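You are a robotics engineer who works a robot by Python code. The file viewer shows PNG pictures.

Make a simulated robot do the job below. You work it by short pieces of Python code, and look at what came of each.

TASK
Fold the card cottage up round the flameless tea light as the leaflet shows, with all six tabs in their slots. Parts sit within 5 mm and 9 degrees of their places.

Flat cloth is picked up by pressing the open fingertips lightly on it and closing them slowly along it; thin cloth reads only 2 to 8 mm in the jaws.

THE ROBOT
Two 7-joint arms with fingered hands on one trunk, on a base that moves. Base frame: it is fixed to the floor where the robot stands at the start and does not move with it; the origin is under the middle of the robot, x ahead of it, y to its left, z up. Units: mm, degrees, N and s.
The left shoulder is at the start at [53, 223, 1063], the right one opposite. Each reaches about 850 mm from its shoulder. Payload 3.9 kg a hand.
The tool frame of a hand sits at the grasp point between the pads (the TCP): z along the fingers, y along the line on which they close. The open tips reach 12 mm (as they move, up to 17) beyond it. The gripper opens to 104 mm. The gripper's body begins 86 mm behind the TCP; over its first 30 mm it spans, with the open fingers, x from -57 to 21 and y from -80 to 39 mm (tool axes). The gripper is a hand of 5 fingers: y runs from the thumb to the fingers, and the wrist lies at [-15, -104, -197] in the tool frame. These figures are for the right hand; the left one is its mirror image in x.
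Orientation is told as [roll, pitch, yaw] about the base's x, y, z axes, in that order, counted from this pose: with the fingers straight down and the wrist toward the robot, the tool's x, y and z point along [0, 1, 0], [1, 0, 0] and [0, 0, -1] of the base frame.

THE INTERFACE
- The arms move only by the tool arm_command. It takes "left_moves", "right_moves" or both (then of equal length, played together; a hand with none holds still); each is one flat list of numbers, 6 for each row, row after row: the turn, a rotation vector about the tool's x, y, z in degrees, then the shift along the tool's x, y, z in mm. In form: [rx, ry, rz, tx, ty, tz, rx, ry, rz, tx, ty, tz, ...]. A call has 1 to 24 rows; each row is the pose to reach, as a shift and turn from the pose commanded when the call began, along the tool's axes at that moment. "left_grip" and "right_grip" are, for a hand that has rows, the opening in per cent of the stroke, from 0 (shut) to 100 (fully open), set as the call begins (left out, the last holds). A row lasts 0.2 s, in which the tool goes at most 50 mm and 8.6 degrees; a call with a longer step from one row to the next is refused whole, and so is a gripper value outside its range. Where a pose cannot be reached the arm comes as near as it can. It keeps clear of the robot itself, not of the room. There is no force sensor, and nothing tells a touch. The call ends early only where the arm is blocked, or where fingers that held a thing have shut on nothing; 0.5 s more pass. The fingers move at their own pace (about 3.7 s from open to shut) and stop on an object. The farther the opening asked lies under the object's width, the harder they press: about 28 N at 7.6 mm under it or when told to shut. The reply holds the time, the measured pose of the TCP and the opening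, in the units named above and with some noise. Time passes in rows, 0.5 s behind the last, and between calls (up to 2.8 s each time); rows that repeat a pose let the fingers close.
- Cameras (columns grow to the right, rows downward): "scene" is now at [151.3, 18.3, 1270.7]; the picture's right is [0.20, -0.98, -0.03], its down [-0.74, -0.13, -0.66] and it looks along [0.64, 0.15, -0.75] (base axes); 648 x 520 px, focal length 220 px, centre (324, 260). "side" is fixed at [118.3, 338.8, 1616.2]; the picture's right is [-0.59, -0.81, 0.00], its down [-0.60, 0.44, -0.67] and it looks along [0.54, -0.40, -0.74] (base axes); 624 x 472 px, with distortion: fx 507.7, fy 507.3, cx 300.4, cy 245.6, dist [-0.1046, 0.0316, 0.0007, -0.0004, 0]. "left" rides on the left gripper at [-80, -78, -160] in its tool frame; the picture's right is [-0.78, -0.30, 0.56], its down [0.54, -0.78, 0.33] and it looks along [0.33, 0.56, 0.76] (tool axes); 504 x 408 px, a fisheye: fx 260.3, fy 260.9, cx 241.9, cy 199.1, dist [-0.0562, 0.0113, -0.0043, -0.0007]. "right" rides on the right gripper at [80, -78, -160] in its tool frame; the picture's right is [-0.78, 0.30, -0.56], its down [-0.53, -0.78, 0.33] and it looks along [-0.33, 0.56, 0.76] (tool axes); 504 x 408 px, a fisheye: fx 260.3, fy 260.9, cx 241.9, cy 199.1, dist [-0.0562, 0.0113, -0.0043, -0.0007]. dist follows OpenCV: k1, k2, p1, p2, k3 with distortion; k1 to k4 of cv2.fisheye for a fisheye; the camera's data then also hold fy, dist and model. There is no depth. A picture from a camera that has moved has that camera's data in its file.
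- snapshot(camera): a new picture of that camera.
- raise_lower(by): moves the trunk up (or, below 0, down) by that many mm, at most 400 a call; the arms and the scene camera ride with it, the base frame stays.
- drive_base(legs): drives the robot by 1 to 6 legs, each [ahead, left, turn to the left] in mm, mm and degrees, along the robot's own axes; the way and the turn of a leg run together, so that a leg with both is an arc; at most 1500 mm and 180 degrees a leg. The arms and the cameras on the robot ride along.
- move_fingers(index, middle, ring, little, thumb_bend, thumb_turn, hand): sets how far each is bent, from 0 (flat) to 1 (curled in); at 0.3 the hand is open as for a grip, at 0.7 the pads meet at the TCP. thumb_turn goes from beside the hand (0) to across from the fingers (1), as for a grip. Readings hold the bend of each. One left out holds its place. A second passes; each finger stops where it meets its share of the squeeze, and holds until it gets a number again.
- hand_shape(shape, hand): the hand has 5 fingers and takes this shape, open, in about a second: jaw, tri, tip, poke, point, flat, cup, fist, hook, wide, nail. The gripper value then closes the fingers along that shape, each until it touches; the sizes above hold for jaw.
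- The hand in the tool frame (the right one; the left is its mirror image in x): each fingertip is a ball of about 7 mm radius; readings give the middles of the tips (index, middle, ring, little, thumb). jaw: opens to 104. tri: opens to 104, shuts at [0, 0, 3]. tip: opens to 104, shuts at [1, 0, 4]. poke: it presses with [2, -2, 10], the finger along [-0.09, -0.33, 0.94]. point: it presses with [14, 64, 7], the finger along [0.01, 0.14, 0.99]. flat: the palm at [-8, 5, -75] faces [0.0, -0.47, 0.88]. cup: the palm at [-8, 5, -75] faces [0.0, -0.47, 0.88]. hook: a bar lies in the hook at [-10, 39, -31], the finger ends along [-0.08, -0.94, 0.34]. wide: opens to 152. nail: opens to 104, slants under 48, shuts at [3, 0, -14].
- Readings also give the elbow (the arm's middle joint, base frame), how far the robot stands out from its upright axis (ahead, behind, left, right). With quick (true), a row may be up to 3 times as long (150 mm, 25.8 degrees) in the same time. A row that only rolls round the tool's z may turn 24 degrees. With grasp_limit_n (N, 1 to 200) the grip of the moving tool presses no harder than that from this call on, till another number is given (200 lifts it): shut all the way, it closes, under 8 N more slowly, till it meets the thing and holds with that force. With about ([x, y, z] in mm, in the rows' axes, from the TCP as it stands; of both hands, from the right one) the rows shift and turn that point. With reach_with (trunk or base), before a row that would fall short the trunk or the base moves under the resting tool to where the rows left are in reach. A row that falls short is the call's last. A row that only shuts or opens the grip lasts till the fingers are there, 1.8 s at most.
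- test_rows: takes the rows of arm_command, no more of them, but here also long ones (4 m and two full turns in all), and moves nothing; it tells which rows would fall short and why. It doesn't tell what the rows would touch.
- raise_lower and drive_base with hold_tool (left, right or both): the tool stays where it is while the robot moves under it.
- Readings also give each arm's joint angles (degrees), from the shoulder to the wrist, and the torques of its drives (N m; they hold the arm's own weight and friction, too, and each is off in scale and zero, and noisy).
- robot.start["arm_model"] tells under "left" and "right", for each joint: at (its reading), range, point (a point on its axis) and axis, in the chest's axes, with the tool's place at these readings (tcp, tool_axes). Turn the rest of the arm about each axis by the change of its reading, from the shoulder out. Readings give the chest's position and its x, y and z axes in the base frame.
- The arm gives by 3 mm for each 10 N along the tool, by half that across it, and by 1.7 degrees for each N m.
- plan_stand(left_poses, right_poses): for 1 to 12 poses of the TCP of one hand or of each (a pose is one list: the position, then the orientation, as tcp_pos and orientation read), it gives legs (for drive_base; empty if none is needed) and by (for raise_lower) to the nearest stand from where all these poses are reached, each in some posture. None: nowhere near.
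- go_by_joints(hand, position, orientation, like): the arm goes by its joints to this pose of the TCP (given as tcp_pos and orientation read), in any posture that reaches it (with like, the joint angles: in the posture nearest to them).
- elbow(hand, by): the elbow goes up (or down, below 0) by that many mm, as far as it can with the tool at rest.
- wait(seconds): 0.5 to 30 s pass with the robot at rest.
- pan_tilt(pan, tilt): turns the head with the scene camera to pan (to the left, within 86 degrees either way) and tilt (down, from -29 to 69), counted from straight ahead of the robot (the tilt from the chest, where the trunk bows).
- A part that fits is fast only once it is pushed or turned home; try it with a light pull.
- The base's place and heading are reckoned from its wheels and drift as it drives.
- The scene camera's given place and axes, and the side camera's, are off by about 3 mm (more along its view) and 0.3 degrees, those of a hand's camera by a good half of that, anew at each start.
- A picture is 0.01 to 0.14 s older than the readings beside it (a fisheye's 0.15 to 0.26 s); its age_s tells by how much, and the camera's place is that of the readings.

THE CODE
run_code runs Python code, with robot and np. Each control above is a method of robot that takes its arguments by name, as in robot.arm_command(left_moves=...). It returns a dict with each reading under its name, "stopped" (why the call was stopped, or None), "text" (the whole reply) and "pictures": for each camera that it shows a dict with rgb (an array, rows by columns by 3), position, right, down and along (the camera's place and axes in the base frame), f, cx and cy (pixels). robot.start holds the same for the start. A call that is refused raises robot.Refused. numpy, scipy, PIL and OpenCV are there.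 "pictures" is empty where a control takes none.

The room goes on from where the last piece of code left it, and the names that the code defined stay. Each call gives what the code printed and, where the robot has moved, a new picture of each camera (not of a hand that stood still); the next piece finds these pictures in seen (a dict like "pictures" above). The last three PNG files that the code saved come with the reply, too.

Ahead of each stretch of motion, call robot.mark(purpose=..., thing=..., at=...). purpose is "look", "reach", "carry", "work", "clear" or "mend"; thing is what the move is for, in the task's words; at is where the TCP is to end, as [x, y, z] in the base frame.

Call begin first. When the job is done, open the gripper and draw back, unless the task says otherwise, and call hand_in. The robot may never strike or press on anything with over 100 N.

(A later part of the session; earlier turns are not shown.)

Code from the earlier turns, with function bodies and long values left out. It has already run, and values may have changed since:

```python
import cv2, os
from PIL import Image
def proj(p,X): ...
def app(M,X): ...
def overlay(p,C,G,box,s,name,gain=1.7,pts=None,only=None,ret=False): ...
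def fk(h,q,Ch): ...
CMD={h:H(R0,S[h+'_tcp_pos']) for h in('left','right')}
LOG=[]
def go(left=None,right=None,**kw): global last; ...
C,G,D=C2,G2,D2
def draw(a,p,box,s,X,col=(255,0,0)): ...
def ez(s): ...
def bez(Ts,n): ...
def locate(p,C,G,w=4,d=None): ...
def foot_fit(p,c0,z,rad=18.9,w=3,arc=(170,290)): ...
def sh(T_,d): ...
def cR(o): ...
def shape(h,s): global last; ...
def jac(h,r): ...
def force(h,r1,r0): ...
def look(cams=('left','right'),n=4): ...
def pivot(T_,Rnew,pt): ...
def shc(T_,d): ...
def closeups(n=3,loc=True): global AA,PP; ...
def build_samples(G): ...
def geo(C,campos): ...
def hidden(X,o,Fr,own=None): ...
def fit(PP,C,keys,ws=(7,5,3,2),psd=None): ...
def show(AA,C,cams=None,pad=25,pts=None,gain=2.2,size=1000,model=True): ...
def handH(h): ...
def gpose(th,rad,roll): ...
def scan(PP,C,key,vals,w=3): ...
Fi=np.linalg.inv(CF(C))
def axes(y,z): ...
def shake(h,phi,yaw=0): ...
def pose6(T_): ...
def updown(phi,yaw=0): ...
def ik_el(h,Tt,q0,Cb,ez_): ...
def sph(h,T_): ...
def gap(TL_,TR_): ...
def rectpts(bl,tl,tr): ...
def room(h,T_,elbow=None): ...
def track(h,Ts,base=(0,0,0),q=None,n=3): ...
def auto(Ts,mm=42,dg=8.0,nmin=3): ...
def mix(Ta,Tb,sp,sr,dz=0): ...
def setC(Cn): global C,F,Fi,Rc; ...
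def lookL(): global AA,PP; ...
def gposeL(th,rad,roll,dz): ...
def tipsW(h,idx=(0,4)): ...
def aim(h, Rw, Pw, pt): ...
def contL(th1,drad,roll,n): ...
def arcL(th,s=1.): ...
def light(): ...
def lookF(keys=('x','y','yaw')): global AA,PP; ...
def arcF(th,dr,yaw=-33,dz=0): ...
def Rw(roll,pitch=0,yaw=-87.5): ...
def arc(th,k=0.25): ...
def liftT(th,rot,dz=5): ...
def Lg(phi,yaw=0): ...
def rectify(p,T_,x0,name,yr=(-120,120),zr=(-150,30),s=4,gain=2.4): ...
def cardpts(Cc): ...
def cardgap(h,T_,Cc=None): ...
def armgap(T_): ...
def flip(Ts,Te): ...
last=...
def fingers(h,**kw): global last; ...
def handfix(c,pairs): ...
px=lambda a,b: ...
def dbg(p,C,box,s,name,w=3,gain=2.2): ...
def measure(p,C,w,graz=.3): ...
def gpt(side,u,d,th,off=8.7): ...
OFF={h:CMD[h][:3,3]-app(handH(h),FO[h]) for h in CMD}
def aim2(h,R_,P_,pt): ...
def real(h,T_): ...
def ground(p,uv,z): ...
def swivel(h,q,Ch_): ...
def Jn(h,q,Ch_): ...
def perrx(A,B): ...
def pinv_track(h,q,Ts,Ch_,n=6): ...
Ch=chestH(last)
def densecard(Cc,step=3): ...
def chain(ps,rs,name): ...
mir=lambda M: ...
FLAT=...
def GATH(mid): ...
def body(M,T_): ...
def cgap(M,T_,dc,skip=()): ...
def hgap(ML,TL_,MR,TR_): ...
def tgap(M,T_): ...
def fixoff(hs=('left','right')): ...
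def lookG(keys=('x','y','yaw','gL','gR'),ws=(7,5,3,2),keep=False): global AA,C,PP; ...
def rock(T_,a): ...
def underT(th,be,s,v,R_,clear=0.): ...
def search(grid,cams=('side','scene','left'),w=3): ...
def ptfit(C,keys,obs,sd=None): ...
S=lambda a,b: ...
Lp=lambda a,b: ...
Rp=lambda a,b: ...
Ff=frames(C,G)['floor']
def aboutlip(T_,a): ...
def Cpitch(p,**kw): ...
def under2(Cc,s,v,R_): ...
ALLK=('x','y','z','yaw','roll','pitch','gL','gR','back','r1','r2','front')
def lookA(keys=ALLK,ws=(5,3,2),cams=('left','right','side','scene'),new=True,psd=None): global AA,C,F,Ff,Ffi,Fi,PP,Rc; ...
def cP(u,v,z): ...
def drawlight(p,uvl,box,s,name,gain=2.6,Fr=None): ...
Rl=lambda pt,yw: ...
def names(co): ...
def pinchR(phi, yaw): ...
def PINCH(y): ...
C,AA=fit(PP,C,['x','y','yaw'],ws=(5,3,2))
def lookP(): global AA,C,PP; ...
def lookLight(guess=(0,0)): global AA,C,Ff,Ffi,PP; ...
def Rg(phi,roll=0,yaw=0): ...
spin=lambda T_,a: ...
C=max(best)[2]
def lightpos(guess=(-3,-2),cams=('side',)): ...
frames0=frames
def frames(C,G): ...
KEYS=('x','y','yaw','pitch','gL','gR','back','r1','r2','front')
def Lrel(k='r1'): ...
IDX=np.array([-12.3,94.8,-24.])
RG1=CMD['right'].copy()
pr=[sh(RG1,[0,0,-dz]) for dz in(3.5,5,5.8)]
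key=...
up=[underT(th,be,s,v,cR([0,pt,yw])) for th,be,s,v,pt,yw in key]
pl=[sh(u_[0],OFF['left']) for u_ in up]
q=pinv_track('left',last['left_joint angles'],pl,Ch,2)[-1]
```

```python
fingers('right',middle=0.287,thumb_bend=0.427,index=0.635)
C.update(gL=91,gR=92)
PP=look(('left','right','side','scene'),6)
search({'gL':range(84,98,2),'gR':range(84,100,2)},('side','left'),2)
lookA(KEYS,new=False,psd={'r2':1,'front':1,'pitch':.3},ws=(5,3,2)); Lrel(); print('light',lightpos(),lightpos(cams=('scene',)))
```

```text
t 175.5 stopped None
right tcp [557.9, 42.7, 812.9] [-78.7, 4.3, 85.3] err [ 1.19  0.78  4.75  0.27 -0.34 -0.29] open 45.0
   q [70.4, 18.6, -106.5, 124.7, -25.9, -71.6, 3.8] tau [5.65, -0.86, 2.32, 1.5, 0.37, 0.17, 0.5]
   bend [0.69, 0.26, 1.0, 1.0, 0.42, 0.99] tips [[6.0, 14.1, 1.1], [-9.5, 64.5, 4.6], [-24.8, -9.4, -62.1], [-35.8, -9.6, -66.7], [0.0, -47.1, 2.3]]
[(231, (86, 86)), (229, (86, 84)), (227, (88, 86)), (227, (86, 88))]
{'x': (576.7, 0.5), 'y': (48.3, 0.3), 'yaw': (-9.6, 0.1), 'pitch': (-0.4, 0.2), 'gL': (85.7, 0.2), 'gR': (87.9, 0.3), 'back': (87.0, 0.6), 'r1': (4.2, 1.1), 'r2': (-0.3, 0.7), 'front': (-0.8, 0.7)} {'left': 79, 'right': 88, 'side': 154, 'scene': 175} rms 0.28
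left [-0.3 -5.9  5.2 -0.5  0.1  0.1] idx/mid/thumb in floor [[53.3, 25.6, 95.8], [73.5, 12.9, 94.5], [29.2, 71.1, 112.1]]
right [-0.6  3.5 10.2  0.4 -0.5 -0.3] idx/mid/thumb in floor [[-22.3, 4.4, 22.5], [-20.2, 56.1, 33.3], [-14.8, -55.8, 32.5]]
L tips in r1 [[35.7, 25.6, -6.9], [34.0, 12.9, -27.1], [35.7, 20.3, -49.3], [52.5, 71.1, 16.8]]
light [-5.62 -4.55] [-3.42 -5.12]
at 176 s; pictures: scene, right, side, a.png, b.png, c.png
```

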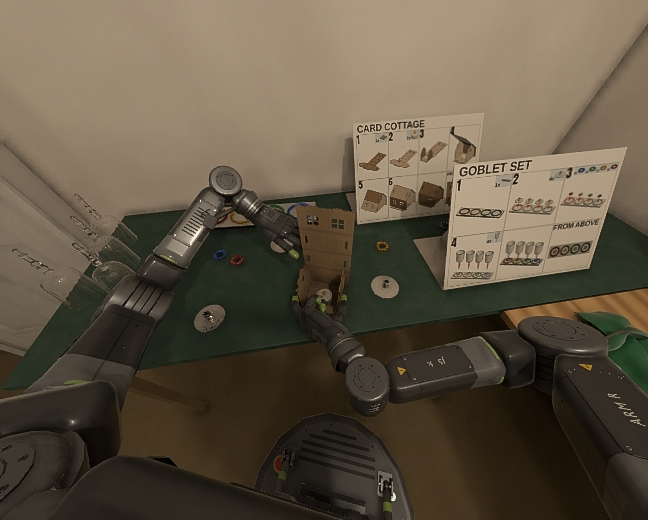

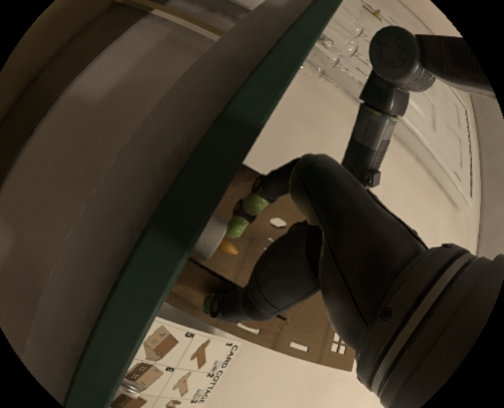

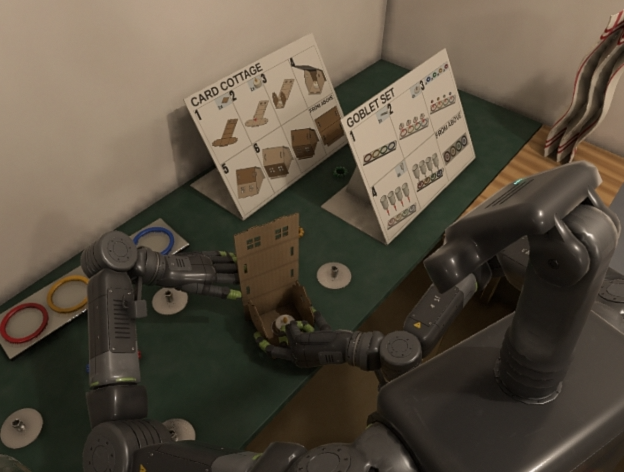

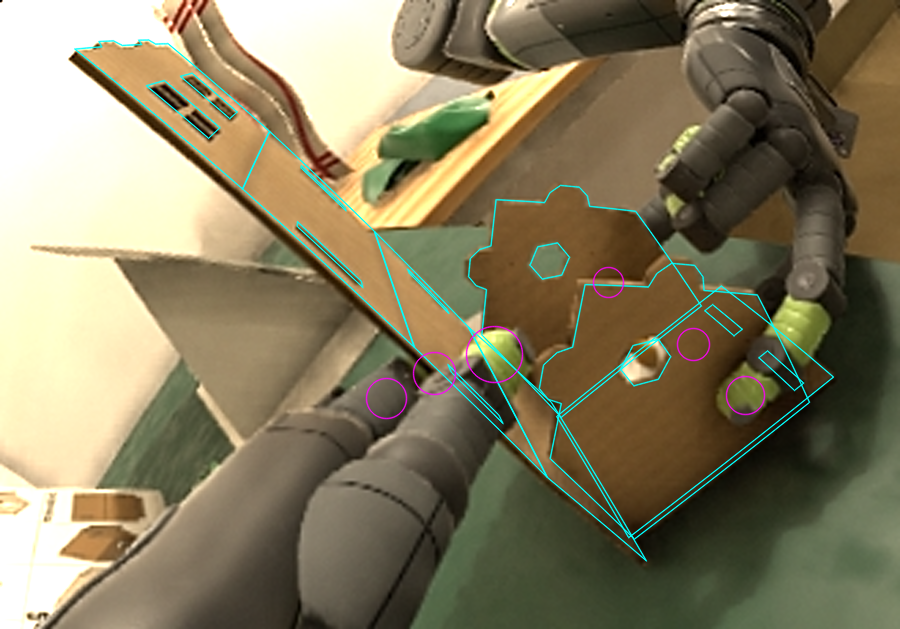

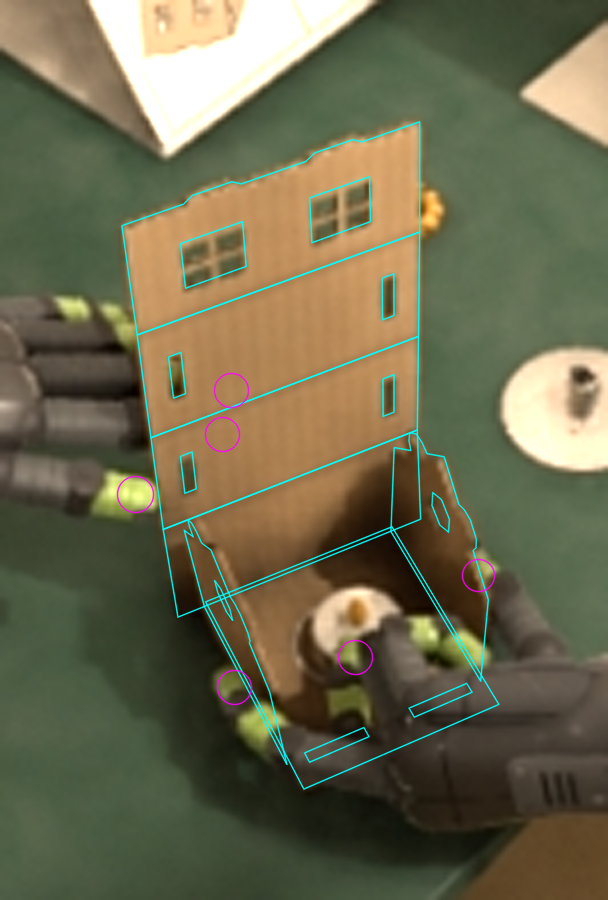

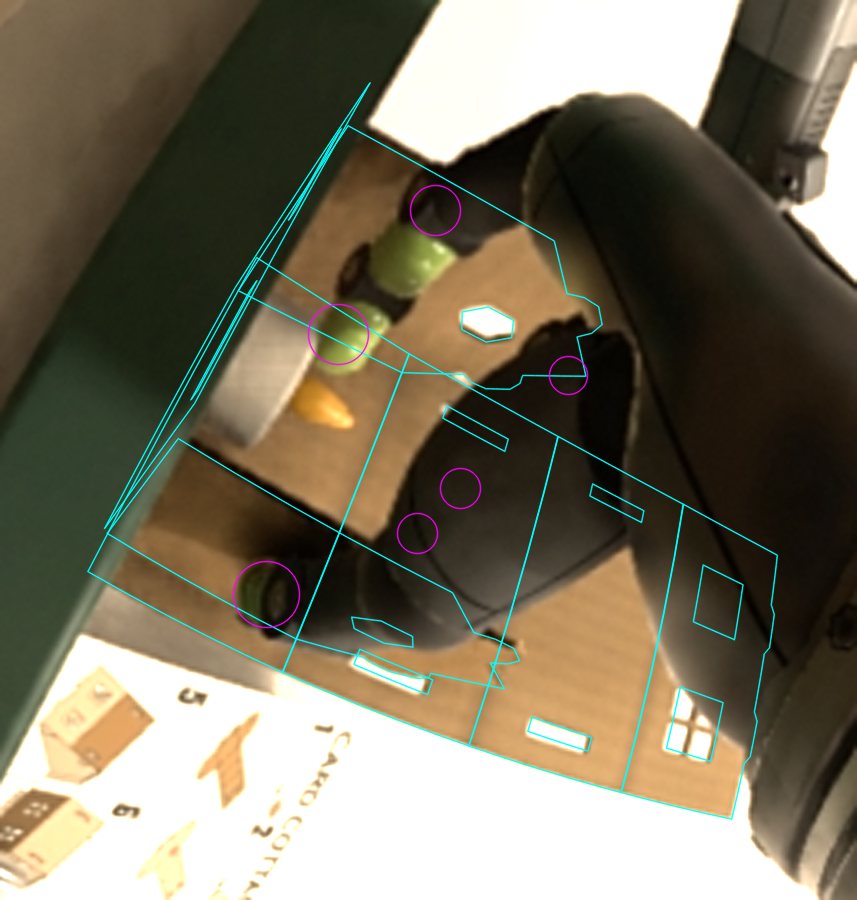

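```python
def ringview(c,uvl,name,w=22,gain=3.2):
    p=AA[c]; u=proj(p,app(Ff,[0,0,10])); b=(int(u[0])-w,int(u[1])-w,int(u[0])+w,int(u[1])+w); s=420/w
    a=overlay(p,None,G,b,s,name,gain,ret=True); t=np.linspace(0,2*np.pi,60)
    for (cu,cv,z,r_,col) in((0,0,1.2,20.3,(255,0,255)),(*uvl,18.2,18.4,(0,255,255))):
        for u_ in (proj(p,app(Ff,np.c_[cu+r_*np.cos(t),cv+r_*np.sin(t),np.full(60,z)]))-b[:2]+.5)*s-.5: cv2.circle(a,(int(u_[0]),int(u_[1])),2,col,-1)
    Image.fromarray(a).save(name)
ringview('side',(-4.5,-4.8),'a.png'); ringview('scene',(-4.5,-4.8),'b.png',18)
```

```text
at 176 s; pictures: a.png, b.png
```

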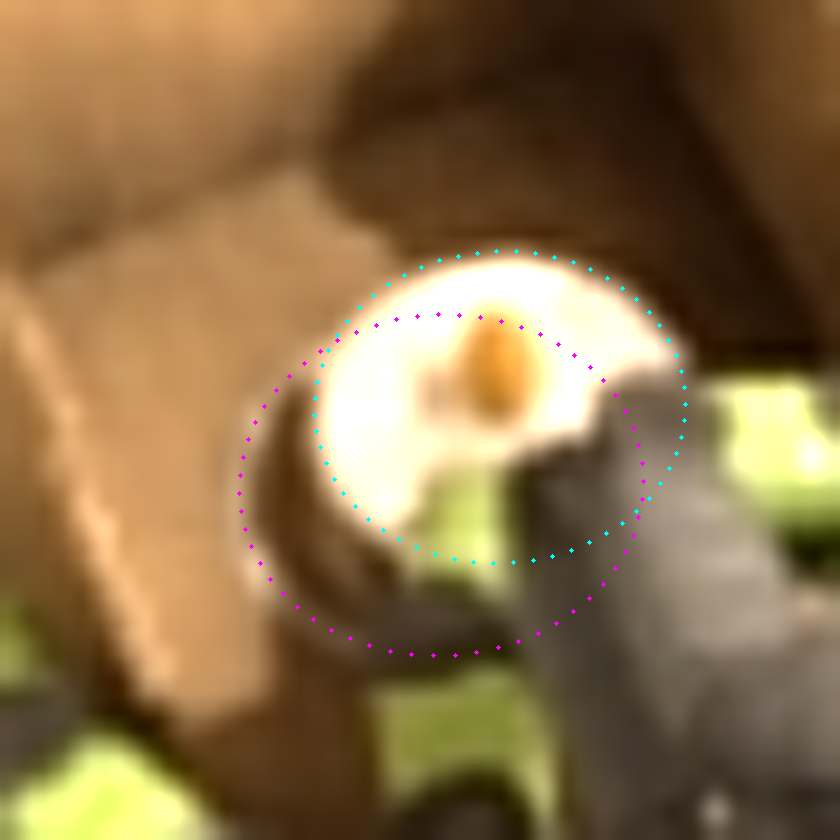

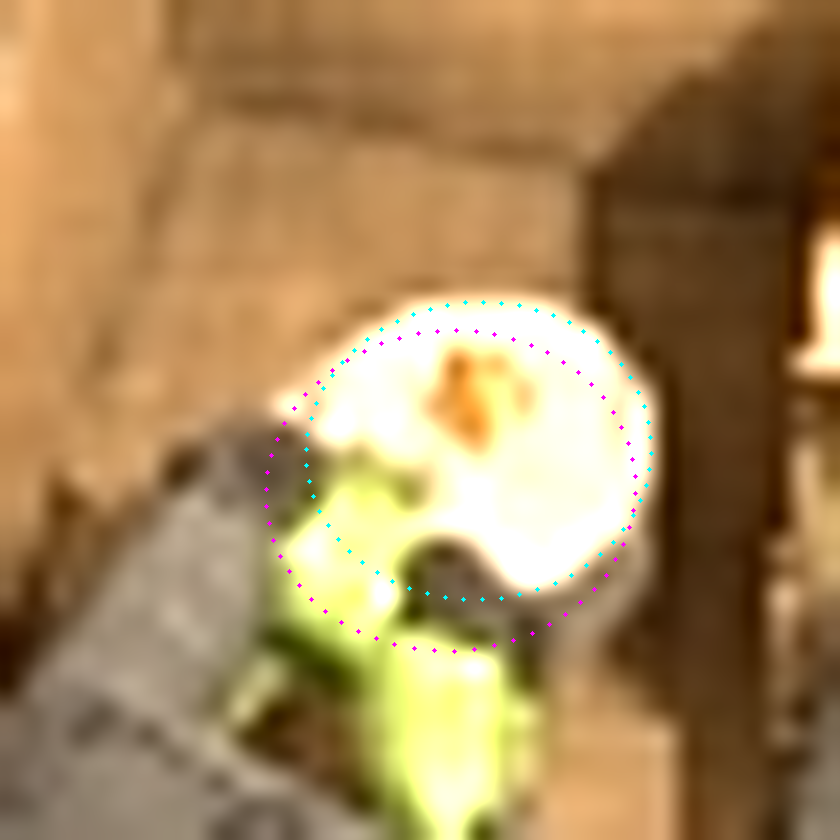

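```python
fixoff(('left',)); C.update(pitch=0); setC(C); print(OFF)
L88=CMD['left'].copy(); RG1=CMD['right'].copy()
key=[(85,4,34.5,26,-11,-96),(80,3.5,33,26.5,-13,-96),(73,3,31.5,27,-16,-96),(67,2.5,30,27.5,-19,-96),(64,2,29,28,-20,-96)]
up=[underT(th,be,s,v,cR([0,pt,yw])) for th,be,s,v,pt,yw in key]; print([u_[1:] for u_ in up])
pl=[sh(u_[0],OFF['left']) for u_ in up]; pr=[sh(RG1,[0,0,dz]) for dz in(1,3,5,7,8)]
robot.mark(purpose="mend",thing="flameless tea light",at=[float(x) for x in RG1[:3,3]])
r=go(left=pl,right=pr)
PP=look(('left','right','side','scene'),6)
search({'back':range(58,72,2),'pitch':[-2,0,2]},('side','scene','right'),2)
C['onlip']=0
lookA(KEYS+('z',),new=False,psd={'r2':1,'front':1,'r1':2,'z':1.5},ws=(5,3,2)); Lrel(); print('light',lightpos((-4,-5)),lightpos((-4,-5),cams=('scene',)))
overlay(AA['right'],None,G,(175,180,275,280),9,'c.png',3,pts=tipsW('right',(0,)))
```

```text
{'left': array([ 3.95,  1.68, -6.89]), 'right': array([ 1.54, -0.38, -3.18])}
[((-0.0, 'idx0', 'r1'), 7.8, (11.5, 'thumb0', 'r1')), ((-0.0, 'idx0', 'r1'), 7.5, (13.1, 'thumb0', 'r1')), ((-0.0, 'idx0', 'r1'), 7.1, (14.6, 'thumb0', 'r1')), ((-0.0, 'idx0', 'r1'), 7.7, (14.6, 'thumb0', 'r1')), ((-0.0, 'idx0', 'r1'), 8.1, (14.5, 'thumb0', 'r1'))]
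t 177.2 stopped None
left tcp [706.8, 136.9, 804.2] [-0.2, -20.3, -105.4] err [-0.27 -0.41  3.37 -0.24  0.26  0.1 ] open 38.4
   q [63.0, 31.0, -31.9, 59.2, 102.2, -97.0, -80.8] tau [18.12, 4.33, 3.98, 4.71, 1.1, 0.12, -0.03]
   bend [0.0, 0.0, 0.01, 0.0, 0.32, 0.01] tips [[-12.5, 95.7, -23.9], [9.8, 105.6, -19.9], [31.1, 96.7, -24.0], [54.8, 75.2, -36.8], [-40.1, 56.1, -46.7]]
right tcp [556.4, 41.5, 815.9] [-78.4, 4.4, 85.3] err [-0.31 -0.42 -0.25  0.19 -0.04 -0.31] open 46.5
   q [70.7, 18.6, -106.1, 125.6, -24.7, -72.2, 3.0] tau [9.32, -1.28, 5.02, 2.93, -1.07, 0.24, 0.24]
   bend [0.66, 0.26, 1.0, 1.0, 0.43, 0.99] tips [[5.0, 15.9, -0.4], [-9.5, 64.5, 4.6], [-24.8, -9.4, -62.1], [-35.8, -9.6, -66.7], [-0.2, -45.0, 2.1]]
[(478, (64, 0)), (469, (66, 2)), (441, (62, -2)), (440, (62, 0))]
{'x': (575.9, 0.5), 'y': (49.6, 0.3), 'yaw': (-9.0, 0.1), 'pitch': (0.1, 0.2), 'gL': (88.2, 0.3), 'gR': (85.5, 0.3), 'back': (64.6, 0.5), 'r1': (3.0, 0.9), 'r2': (-0.3, 0.7), 'front': (-0.7, 0.8), 'z': (786.2, 0.6)} {'left': 84, 'right': 129, 'side': 192, 'scene': 143} rms 0.23
left [-1.5 -5.8  6.7 -0.4  0.3  0.1] idx/mid/thumb in floor [[89.5, 25.7, 78.5], [110.4, 12.5, 78.2], [67.2, 73.6, 86.1]]
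right [-0.2  3.7  5.8  0.1 -0.1 -0.4] idx/mid/thumb in floor [[-22.6, 5.4, 26.8], [-18.5, 55.4, 36.2], [-14.7, -54.5, 36.1]]
L tips in r1 [[30.0, 25.7, -9.0], [37.7, 12.5, -28.5], [46.8, 19.8, -48.9], [28.5, 73.6, 14.4]]
light [-4.9  -2.84] [-3.88 -2.73]
at 177 s; pictures: scene, left, side, a.png, b.png, c.png
```

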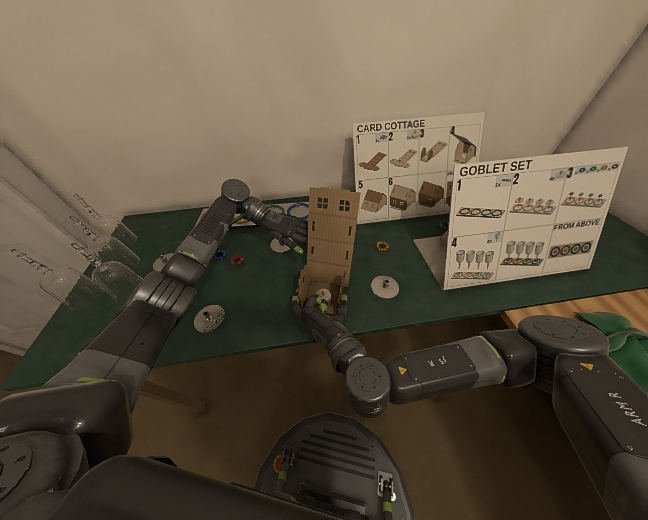

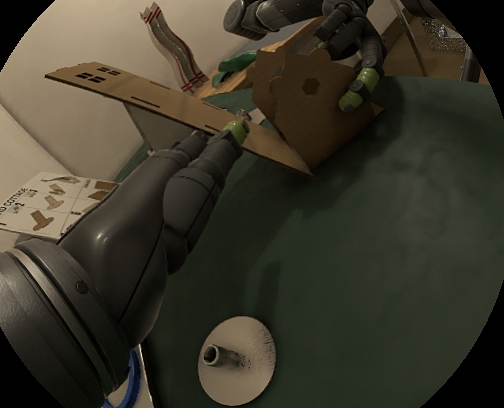

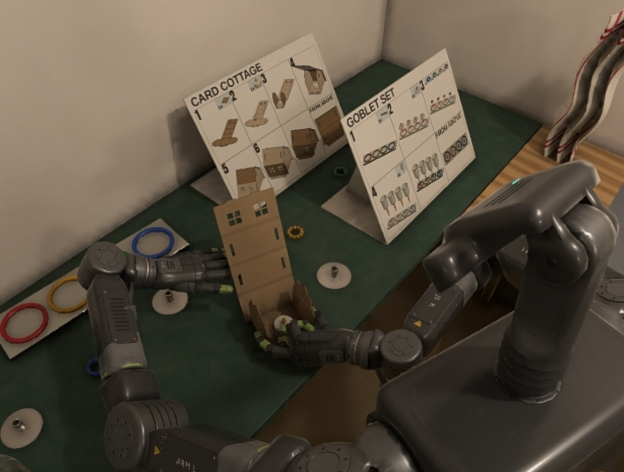

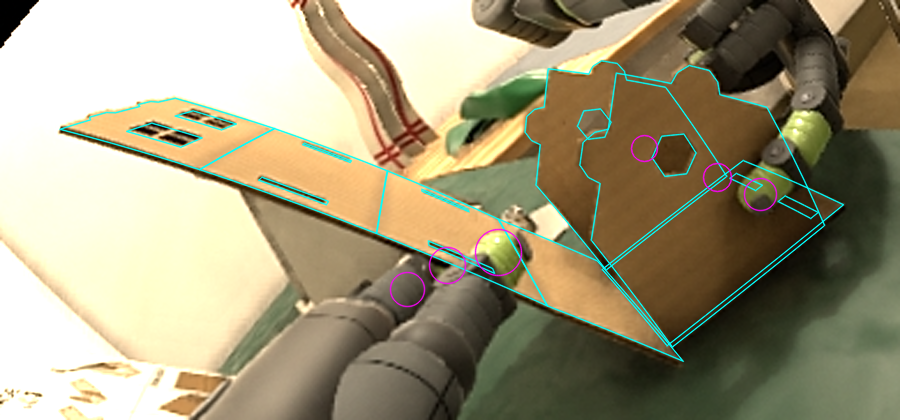

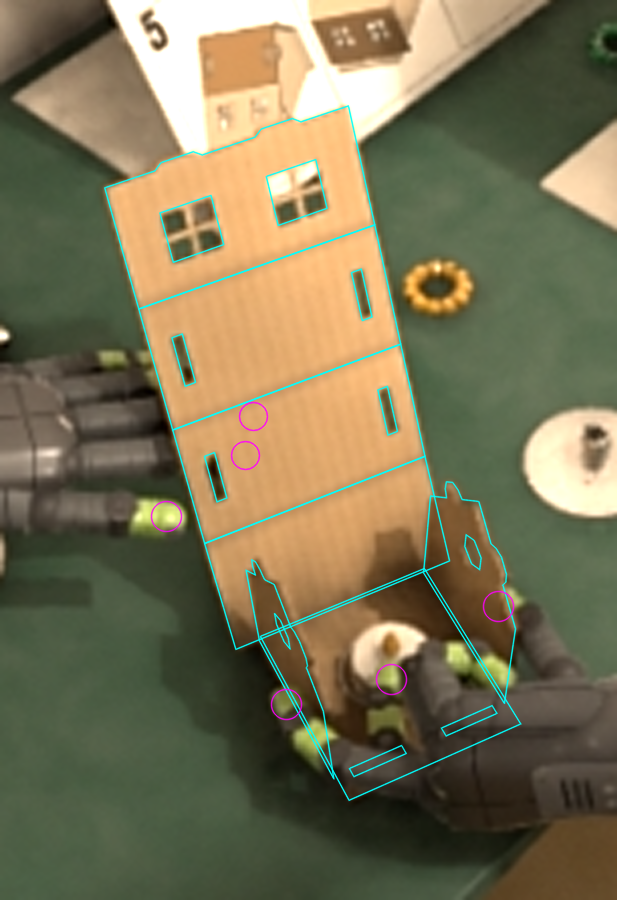

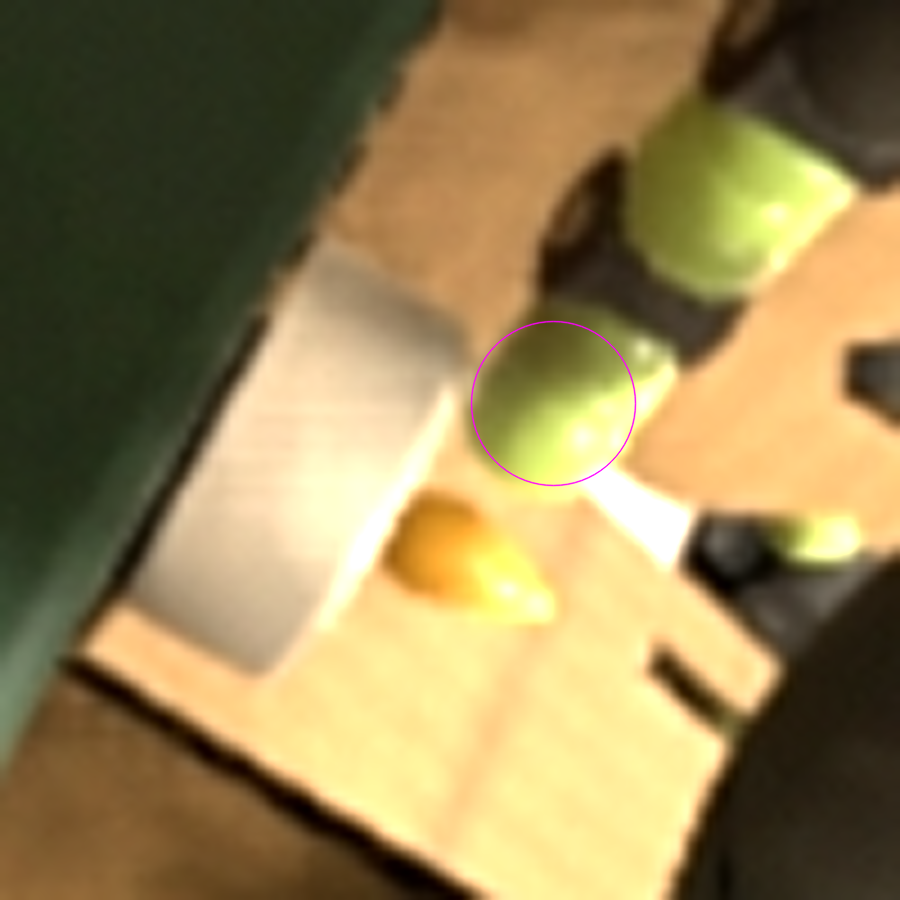

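```python
fingers('right',index=0.695,middle=0.287,thumb_bend=0.44)
def lookT(grid=None,keys=None,pics=True):
    global PP
    PP=look(('left','right','side','scene'),6)
    if grid: search(grid,('side','scene','right'),2)
    search({'gL':range(82,100,2)},('side','left'),2); search({'gR':range(82,100,2)},('side','left','right'),2)
    lookA(keys or KEYS+('z',),new=False,psd={'r2':1,'front':1,'r1':4,'z':1,'pitch':1},ws=(5,3,2)); Lrel(); print('light',lightpos((-3,-2)),lightpos((-3,-2),cams=('scene',)))
    overlay(AA['right'],C,G,(175,160,325,330),5.5,'c.png',3,pts=tipsW('right',(0,)),only=('gL','gR'))
lookT()
```

```text
t 178.3 stopped None
right tcp [558.7, 42.2, 816.6] [-78.4, 4.5, 85.4] err [ 1.99  0.28  0.45  0.09 -0.03 -0.21] open 24.3
   q [70.7, 18.7, -106.0, 125.5, -24.7, -72.0, 3.1] tau [9.26, -1.11, 4.98, 2.91, -1.03, -0.02, 0.18]
   bend [0.72, 0.3, 1.0, 1.0, 0.44, 1.0] tips [[5.7, 1.1, 0.9], [-12.1, 59.1, 3.0], [-24.8, -9.4, -62.1], [-35.8, -9.6, -66.7], [-0.2, -37.0, 4.5]]
[(144, (98,)), (130, (92,)), (129, (88,)), (128, (90,))]
[(207, (96,)), (206, (98,)), (202, (94,)), (202, (86,))]
{'x': (575.0, 0.5), 'y': (53.5, 0.4), 'yaw': (-9.9, 0.1), 'pitch': (-0.4, 0.2), 'gL': (98.5, 0.3), 'gR': (94.1, 0.5), 'back': (61.2, 0.7), 'r1': (2.2, 1.2), 'r2': (0.2, 0.8), 'front': (-0.0, 0.8), 'z': (787.0, 0.6)} {'left': 63, 'right': 125, 'side': 168, 'scene': 153} rms 0.32
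left [ 1.1 -2.8  4.4 -0.1  0.2  0. ] idx/mid/thumb in floor [[93.2, 26.5, 74.2], [114.4, 13.7, 73.6], [70.3, 74.0, 82.2]]
right [-0.5  3.2  3.5 -0.1  0.1 -0.2] idx/mid/thumb in floor [[-18.7, -13.8, 24.0], [-18.4, 45.6, 36.3], [-10.5, -50.8, 32.1]]
L tips in r1 [[28.4, 26.5, -8.6], [37.3, 13.7, -27.7], [47.7, 21.3, -47.3], [25.3, 74.0, 15.5]]
light [-1.4  -7.91] [ 0.05 -8.45]
at 178 s; pictures: scene, right, side, a.png, b.png, c.png
```

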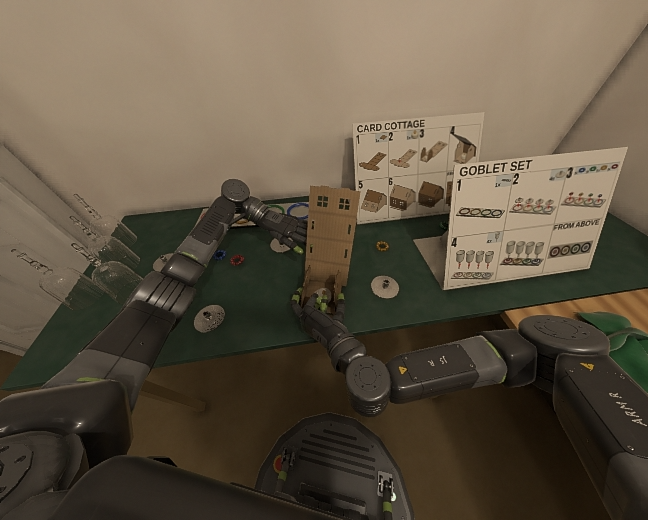

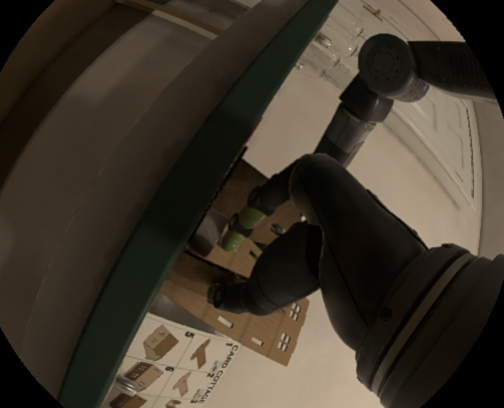

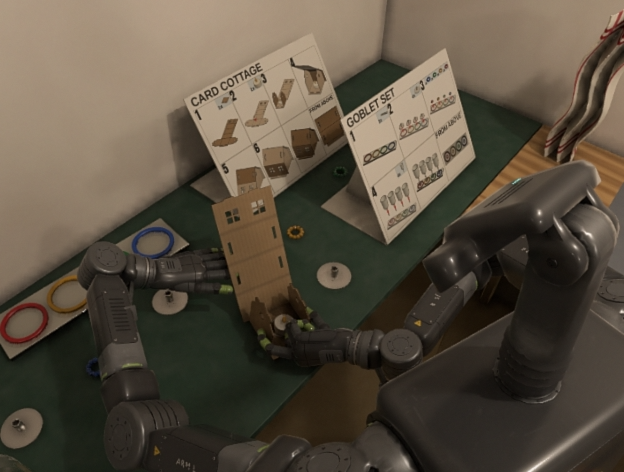

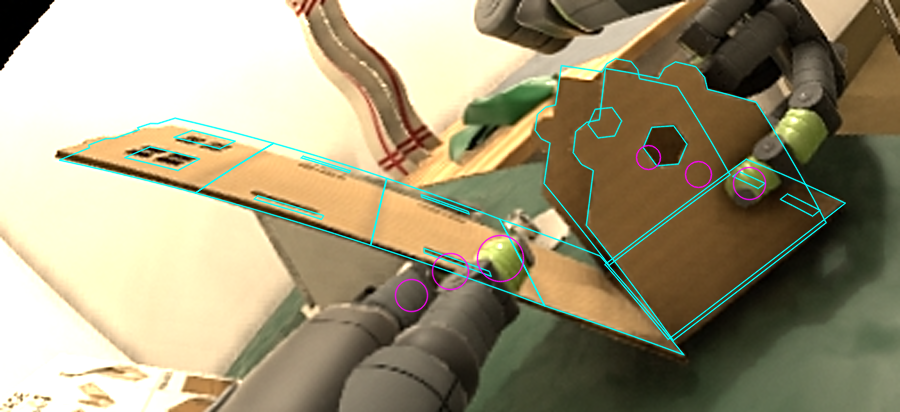

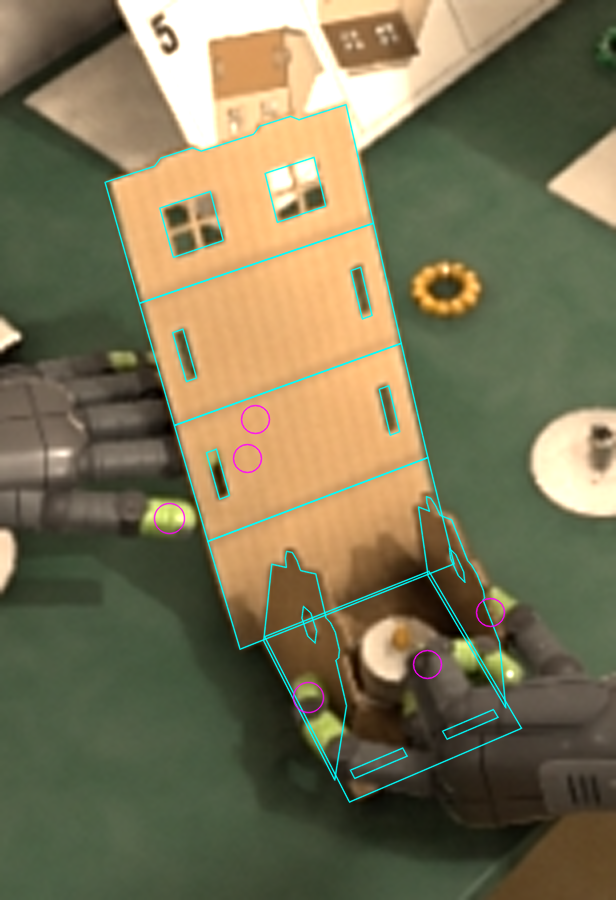

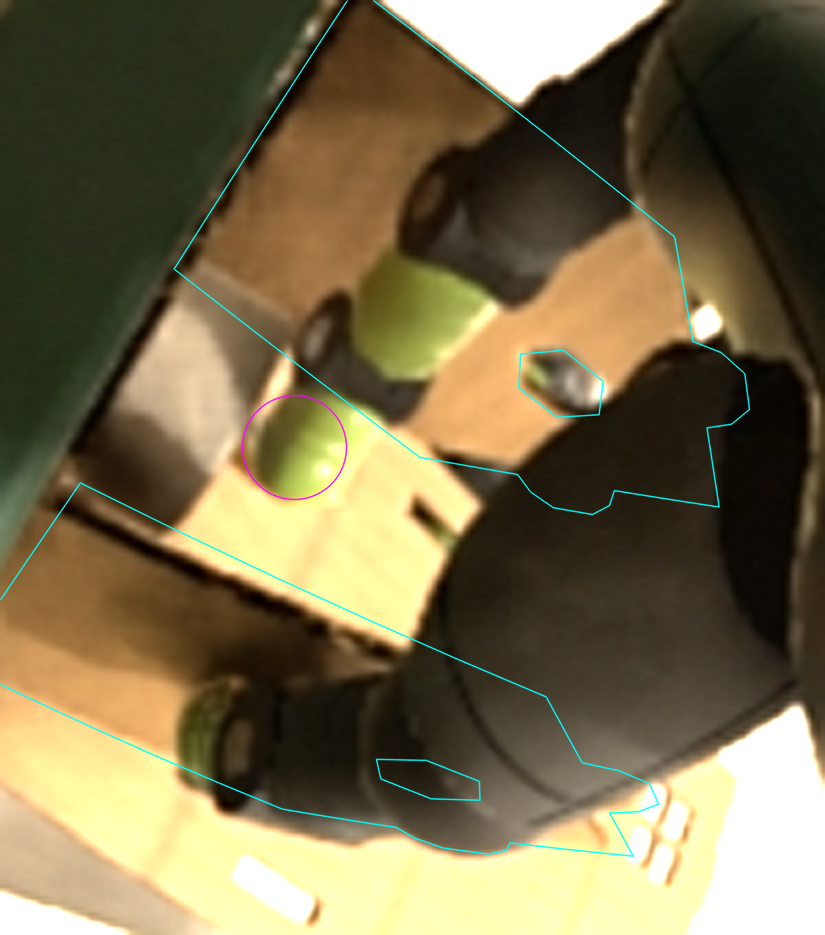

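```python
import inspect
print(G)
lookA(ALLK)
print(C, lightpos())
```

```text
{'a': 44.0, 'b': 44.2, 'hw': 60.0, 'rl': 62.3, 'sw': np.float64(57.57707422613563), 'lip': np.float64(56.552604866521975), 'gw': np.float64(42.58657632757678), 'ap': np.float64(101.58731724645344), 'fl': 58.6, 't': 2.4, 'hh': 65.3}
{'x': (575.7, 0.5), 'y': (52.8, 0.3), 'z': (787.5, 0.7), 'yaw': (-6.9, 0.1), 'roll': (2.1, 0.1), 'pitch': (-0.3, 0.2), 'gL': (95.8, 0.2), 'gR': (96.7, 0.7), 'back': (62.8, 0.6), 'r1': (1.3, 1.3), 'r2': (0.5, 1.5), 'front': (-0.9, 1.7)} {'left': 80, 'right': 128, 'side': 191, 'scene': 153} rms 0.22
left [-0.9 -4.9  5.5 -0.3  0.3  0.1] idx/mid/thumb in floor [[91.9, 22.8, 74.3], [112.4, 8.9, 74.3], [71.4, 71.7, 80.3]]
right [-0.6  3.6  5.3  0.2  0.  -0.3] idx/mid/thumb in floor [[-20.4, -10.9, 25.7], [-17.0, 48.8, 36.0], [-14.2, -48.0, 34.9]]
{'x': np.float64(575.7394927013665), 'y': np.float64(52.805584478304574), 'z': np.float64(787.5133624146991), 'yaw': np.float64(-6.930077865840212), 'gL': np.float64(95.78908235328535), 'gR': np.float64(96.70307498346034), 'back': np.float64(62.782791593381496), 'r1': np.float64(1.2811523471517707), 'r2': np.float64(0.4739283707295332), 'front': np.float64(-0.8606912978960053), 'roll': np.float64(2.0898404630213983), 'pitch': np.float64(-0.3367571811077343), 'onlip': 0} [-2.73 -6.38]
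at 178 s; pictures: a.png, b.png, c.png
```

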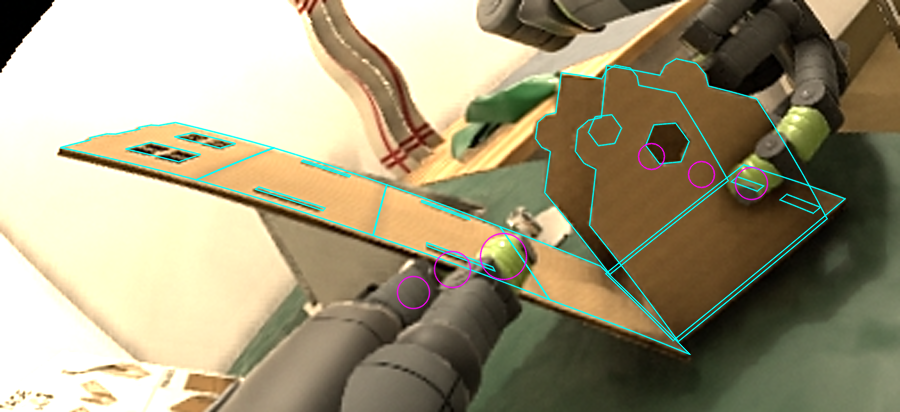

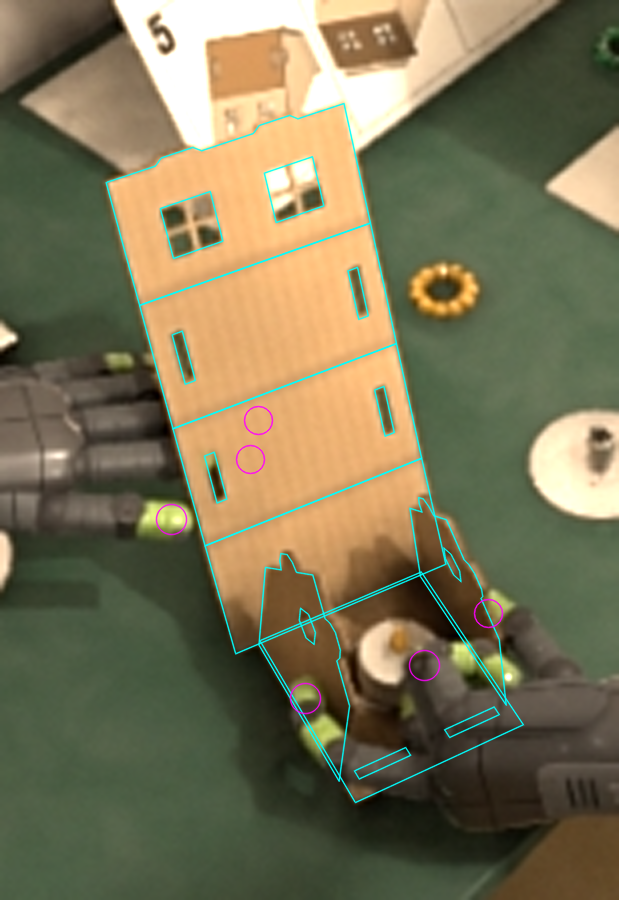

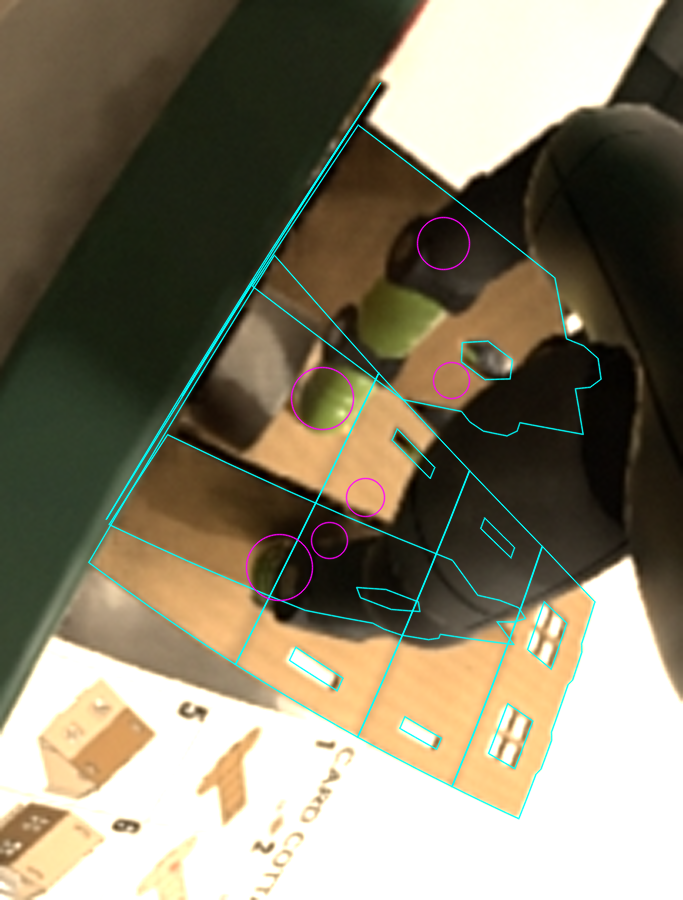

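```python
for r,c in LOG[-14:]:
    print(r['time'],r['right_tcp_pos'],c['right'][:3,3].round(1),r['right_bend'],r['right_fingertips'][0],r['right_fingertips'][1],r['right_fingertips'][4],r['right_joint torques'])
print(last['text'])
ringview('side',lightpos(),'a.png',w=30); ringview('scene',lightpos(),'b.png',w=30)
drawlight(AA['right'],lightpos(),(120,100,330,300),4.5,'c.png')
```

```text
156.7 [559.1, 41.9, 822.1] [557.   42.5 820.7] [1.0, 0.0, 1.0, 1.0, 0.44, 0.99] [6.1, -6.0, -58.2] [-10.4, 106.3, -19.3] [-0.5, -42.8, 3.0] [9.28, -1.88, 5.2, 2.67, -1.19, 0.36, 0.21]
158.1 [557.3, 42.4, 820.6] [557.   42.5 820.7] [1.0, 0.0, 1.0, 1.0, 0.41, 0.99] [6.1, -6.0, -58.2] [-10.4, 106.3, -19.3] [0.0, -41.9, 4.0] [9.16, -2.72, 4.86, 3.05, -1.07, 0.27, 0.14]
159.7 [557.6, 42.0, 822.3] [557.   42.5 820.7] [0.91, 0.22, 1.0, 1.0, 0.43, 1.0] [5.0, -14.2, -42.1] [-10.7, 73.5, 2.9] [-0.9, -42.2, 2.1] [9.06, -2.3, 5.06, 2.8, -1.07, 0.28, 0.16]
163.0 [557.8, 41.8, 822.2] [557.   42.5 820.7] [0.8, 0.26, 1.0, 1.0, 0.44, 0.98] [5.5, -10.6, -15.3] [-11.5, 66.2, 2.5] [2.2, -41.6, 3.0] [9.09, -2.6, 4.98, 2.59, -1.07, 0.26, 0.23]
164.8 [557.7, 42.2, 822.1] [557.   42.5 820.7] [0.66, 0.28, 1.0, 1.0, 0.43, 1.0] [6.6, 12.8, 4.3] [-10.9, 62.6, 3.8] [-1.7, -42.3, 3.0] [8.68, -1.29, 5.14, 2.49, -1.16, 0.22, 0.22]
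167.0 [556.7, 31.7, 830.7] [556.3  33.  830.4] [0.66, 0.25, 1.0, 1.0, 0.44, 0.99] [6.6, 12.8, 4.3] [-10.7, 68.3, -0.1] [-0.1, -41.1, 3.0] [8.54, -1.17, 4.77, 3.27, -1.17, 0.22, 0.23]
169.1 [557.4, 41.5, 818.0] [556.7  41.9 814. ] [0.65, 0.29, 1.0, 1.0, 0.44, 0.99] [7.4, 14.2, 3.6] [-11.0, 60.5, 7.0] [1.2, -41.9, 2.2] [7.54, -1.98, 3.42, 2.08, -0.19, 0.42, 0.38]
170.9 [558.2, 42.8, 813.8] [556.7  41.9 808.2] [0.63, 0.26, 1.0, 1.0, 0.44, 0.99] [3.9, 15.7, 3.5] [-12.7, 65.8, 0.5] [1.0, -42.3, 2.9] [5.86, -1.29, 2.09, 1.81, 0.46, 0.59, 0.56]
171.8 [558.2, 42.9, 813.8] [556.7  41.9 808.2] [0.63, 0.26, 1.0, 1.0, 0.44, 0.99] [4.9, 16.9, 3.7] [-12.7, 65.8, 0.5] [1.0, -42.3, 2.9] [5.89, -1.29, 2.15, 1.81, 0.42, 0.52, 0.5]
172.8 [557.4, 44.9, 813.5] [556.7  41.9 808.2] [0.7, 0.32, 1.0, 1.0, 0.45, 0.99] [6.9, 8.8, 2.3] [-10.7, 56.9, 4.5] [1.1, -40.6, 2.5] [5.59, 0.81, 1.69, 1.35, 0.87, -0.16, 0.55]
174.2 [557.4, 44.4, 813.4] [556.7  41.9 808.2] [0.7, 0.32, 1.0, 1.0, 0.45, 0.99] [7.0, 7.5, 3.2] [-10.7, 56.9, 4.5] [-0.7, -40.5, 2.5] [5.32, 0.29, 1.64, 1.27, 0.75, -0.06, 0.59]
175.5 [557.9, 42.7, 812.9] [556.7  41.9 808.2] [0.69, 0.26, 1.0, 1.0, 0.42, 0.99] [6.0, 14.1, 1.1] [-9.5, 64.5, 4.6] [0.0, -47.1, 2.3] [5.65, -0.86, 2.32, 1.5, 0.37, 0.17, 0.5]
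177.2 [556.4, 41.5, 815.9] [556.7  41.9 816.2] [0.66, 0.26, 1.0, 1.0, 0.43, 0.99] [5.0, 15.9, -0.4] [-9.5, 64.5, 4.6] [-0.2, -45.0, 2.1] [9.32, -1.28, 5.02, 2.93, -1.07, 0.24, 0.24]
178.3 [558.7, 42.2, 816.6] [556.7  41.9 816.2] [0.72, 0.3, 1.0, 1.0, 0.44, 1.0] [5.7, 1.1, 0.9] [-12.1, 59.1, 3.0] [-0.2, -37.0, 4.5] [9.26, -1.11, 4.98, 2.91, -1.03, -0.02, 0.18]
time: 178.3
left_tcp_pos: [706.3, 136.9, 803.8]
left_orientation: [-0.2, -20.2, -105.3]
left_opening: 38.4
left_shape: fingers
left_bend: [0.0, 0.0, 0.01, 0.0, 0.32, 0.01]
left_fingertips: [[-12.5, 95.7, -23.9], [9.8, 105.6, -19.9], [31.1, 96.7, -24.0], [54.8, 75.2, -36.8], [-40.1, 56.1, -46.7]]
left_joint angles: [63.0, 31.1, -31.9, 59.2, 102.1, -97.0, -80.8]
left_joint torques: [18.56, 3.81, 4.12, 4.68, 1.21, 0.02, -0.07]
left_elbow: [470.3, 352.8, 908.4]
right_tcp_pos: [558.7, 42.2, 816.6]
right_orientation: [-78.4, 4.5, 85.4]
right_opening: 24.3
right_shape: fingers
right_bend: [0.72, 0.3, 1.0, 1.0, 0.44, 1.0]
right_fingertips: [[5.7, 1.1, 0.9], [-12.1, 59.1, 3.0], [-24.8, -9.4, -62.1], [-35.8, -9.6, -66.7], [-0.2, -37.0, 4.5]]
right_joint angles: [70.7, 18.7, -106.0, 125.5, -24.7, -72.0, 3.1]
right_joint torques: [9.26, -1.11, 4.98, 2.91, -1.03, -0.02, 0.18]
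right_elbow: [417.0, -340.3, 909.9]
trunk travel left (down, up): [-186.0, 206.0]
robot x, y, heading: [125.7, 10.7, -7.0]
stands out: [645.0, 420.0, 460.0, 378.0]
chest position: [144.7, 10.6, 1067.1]
chest axes: [[0.9804, -0.1235, -0.1535], [0.1248, 0.9922, -0.0011], [0.1524, -0.0181, 0.9881]]
head pan, tilt: [11.6, 40.4]
at 178 s; pictures: a.png, b.png, c.png
```

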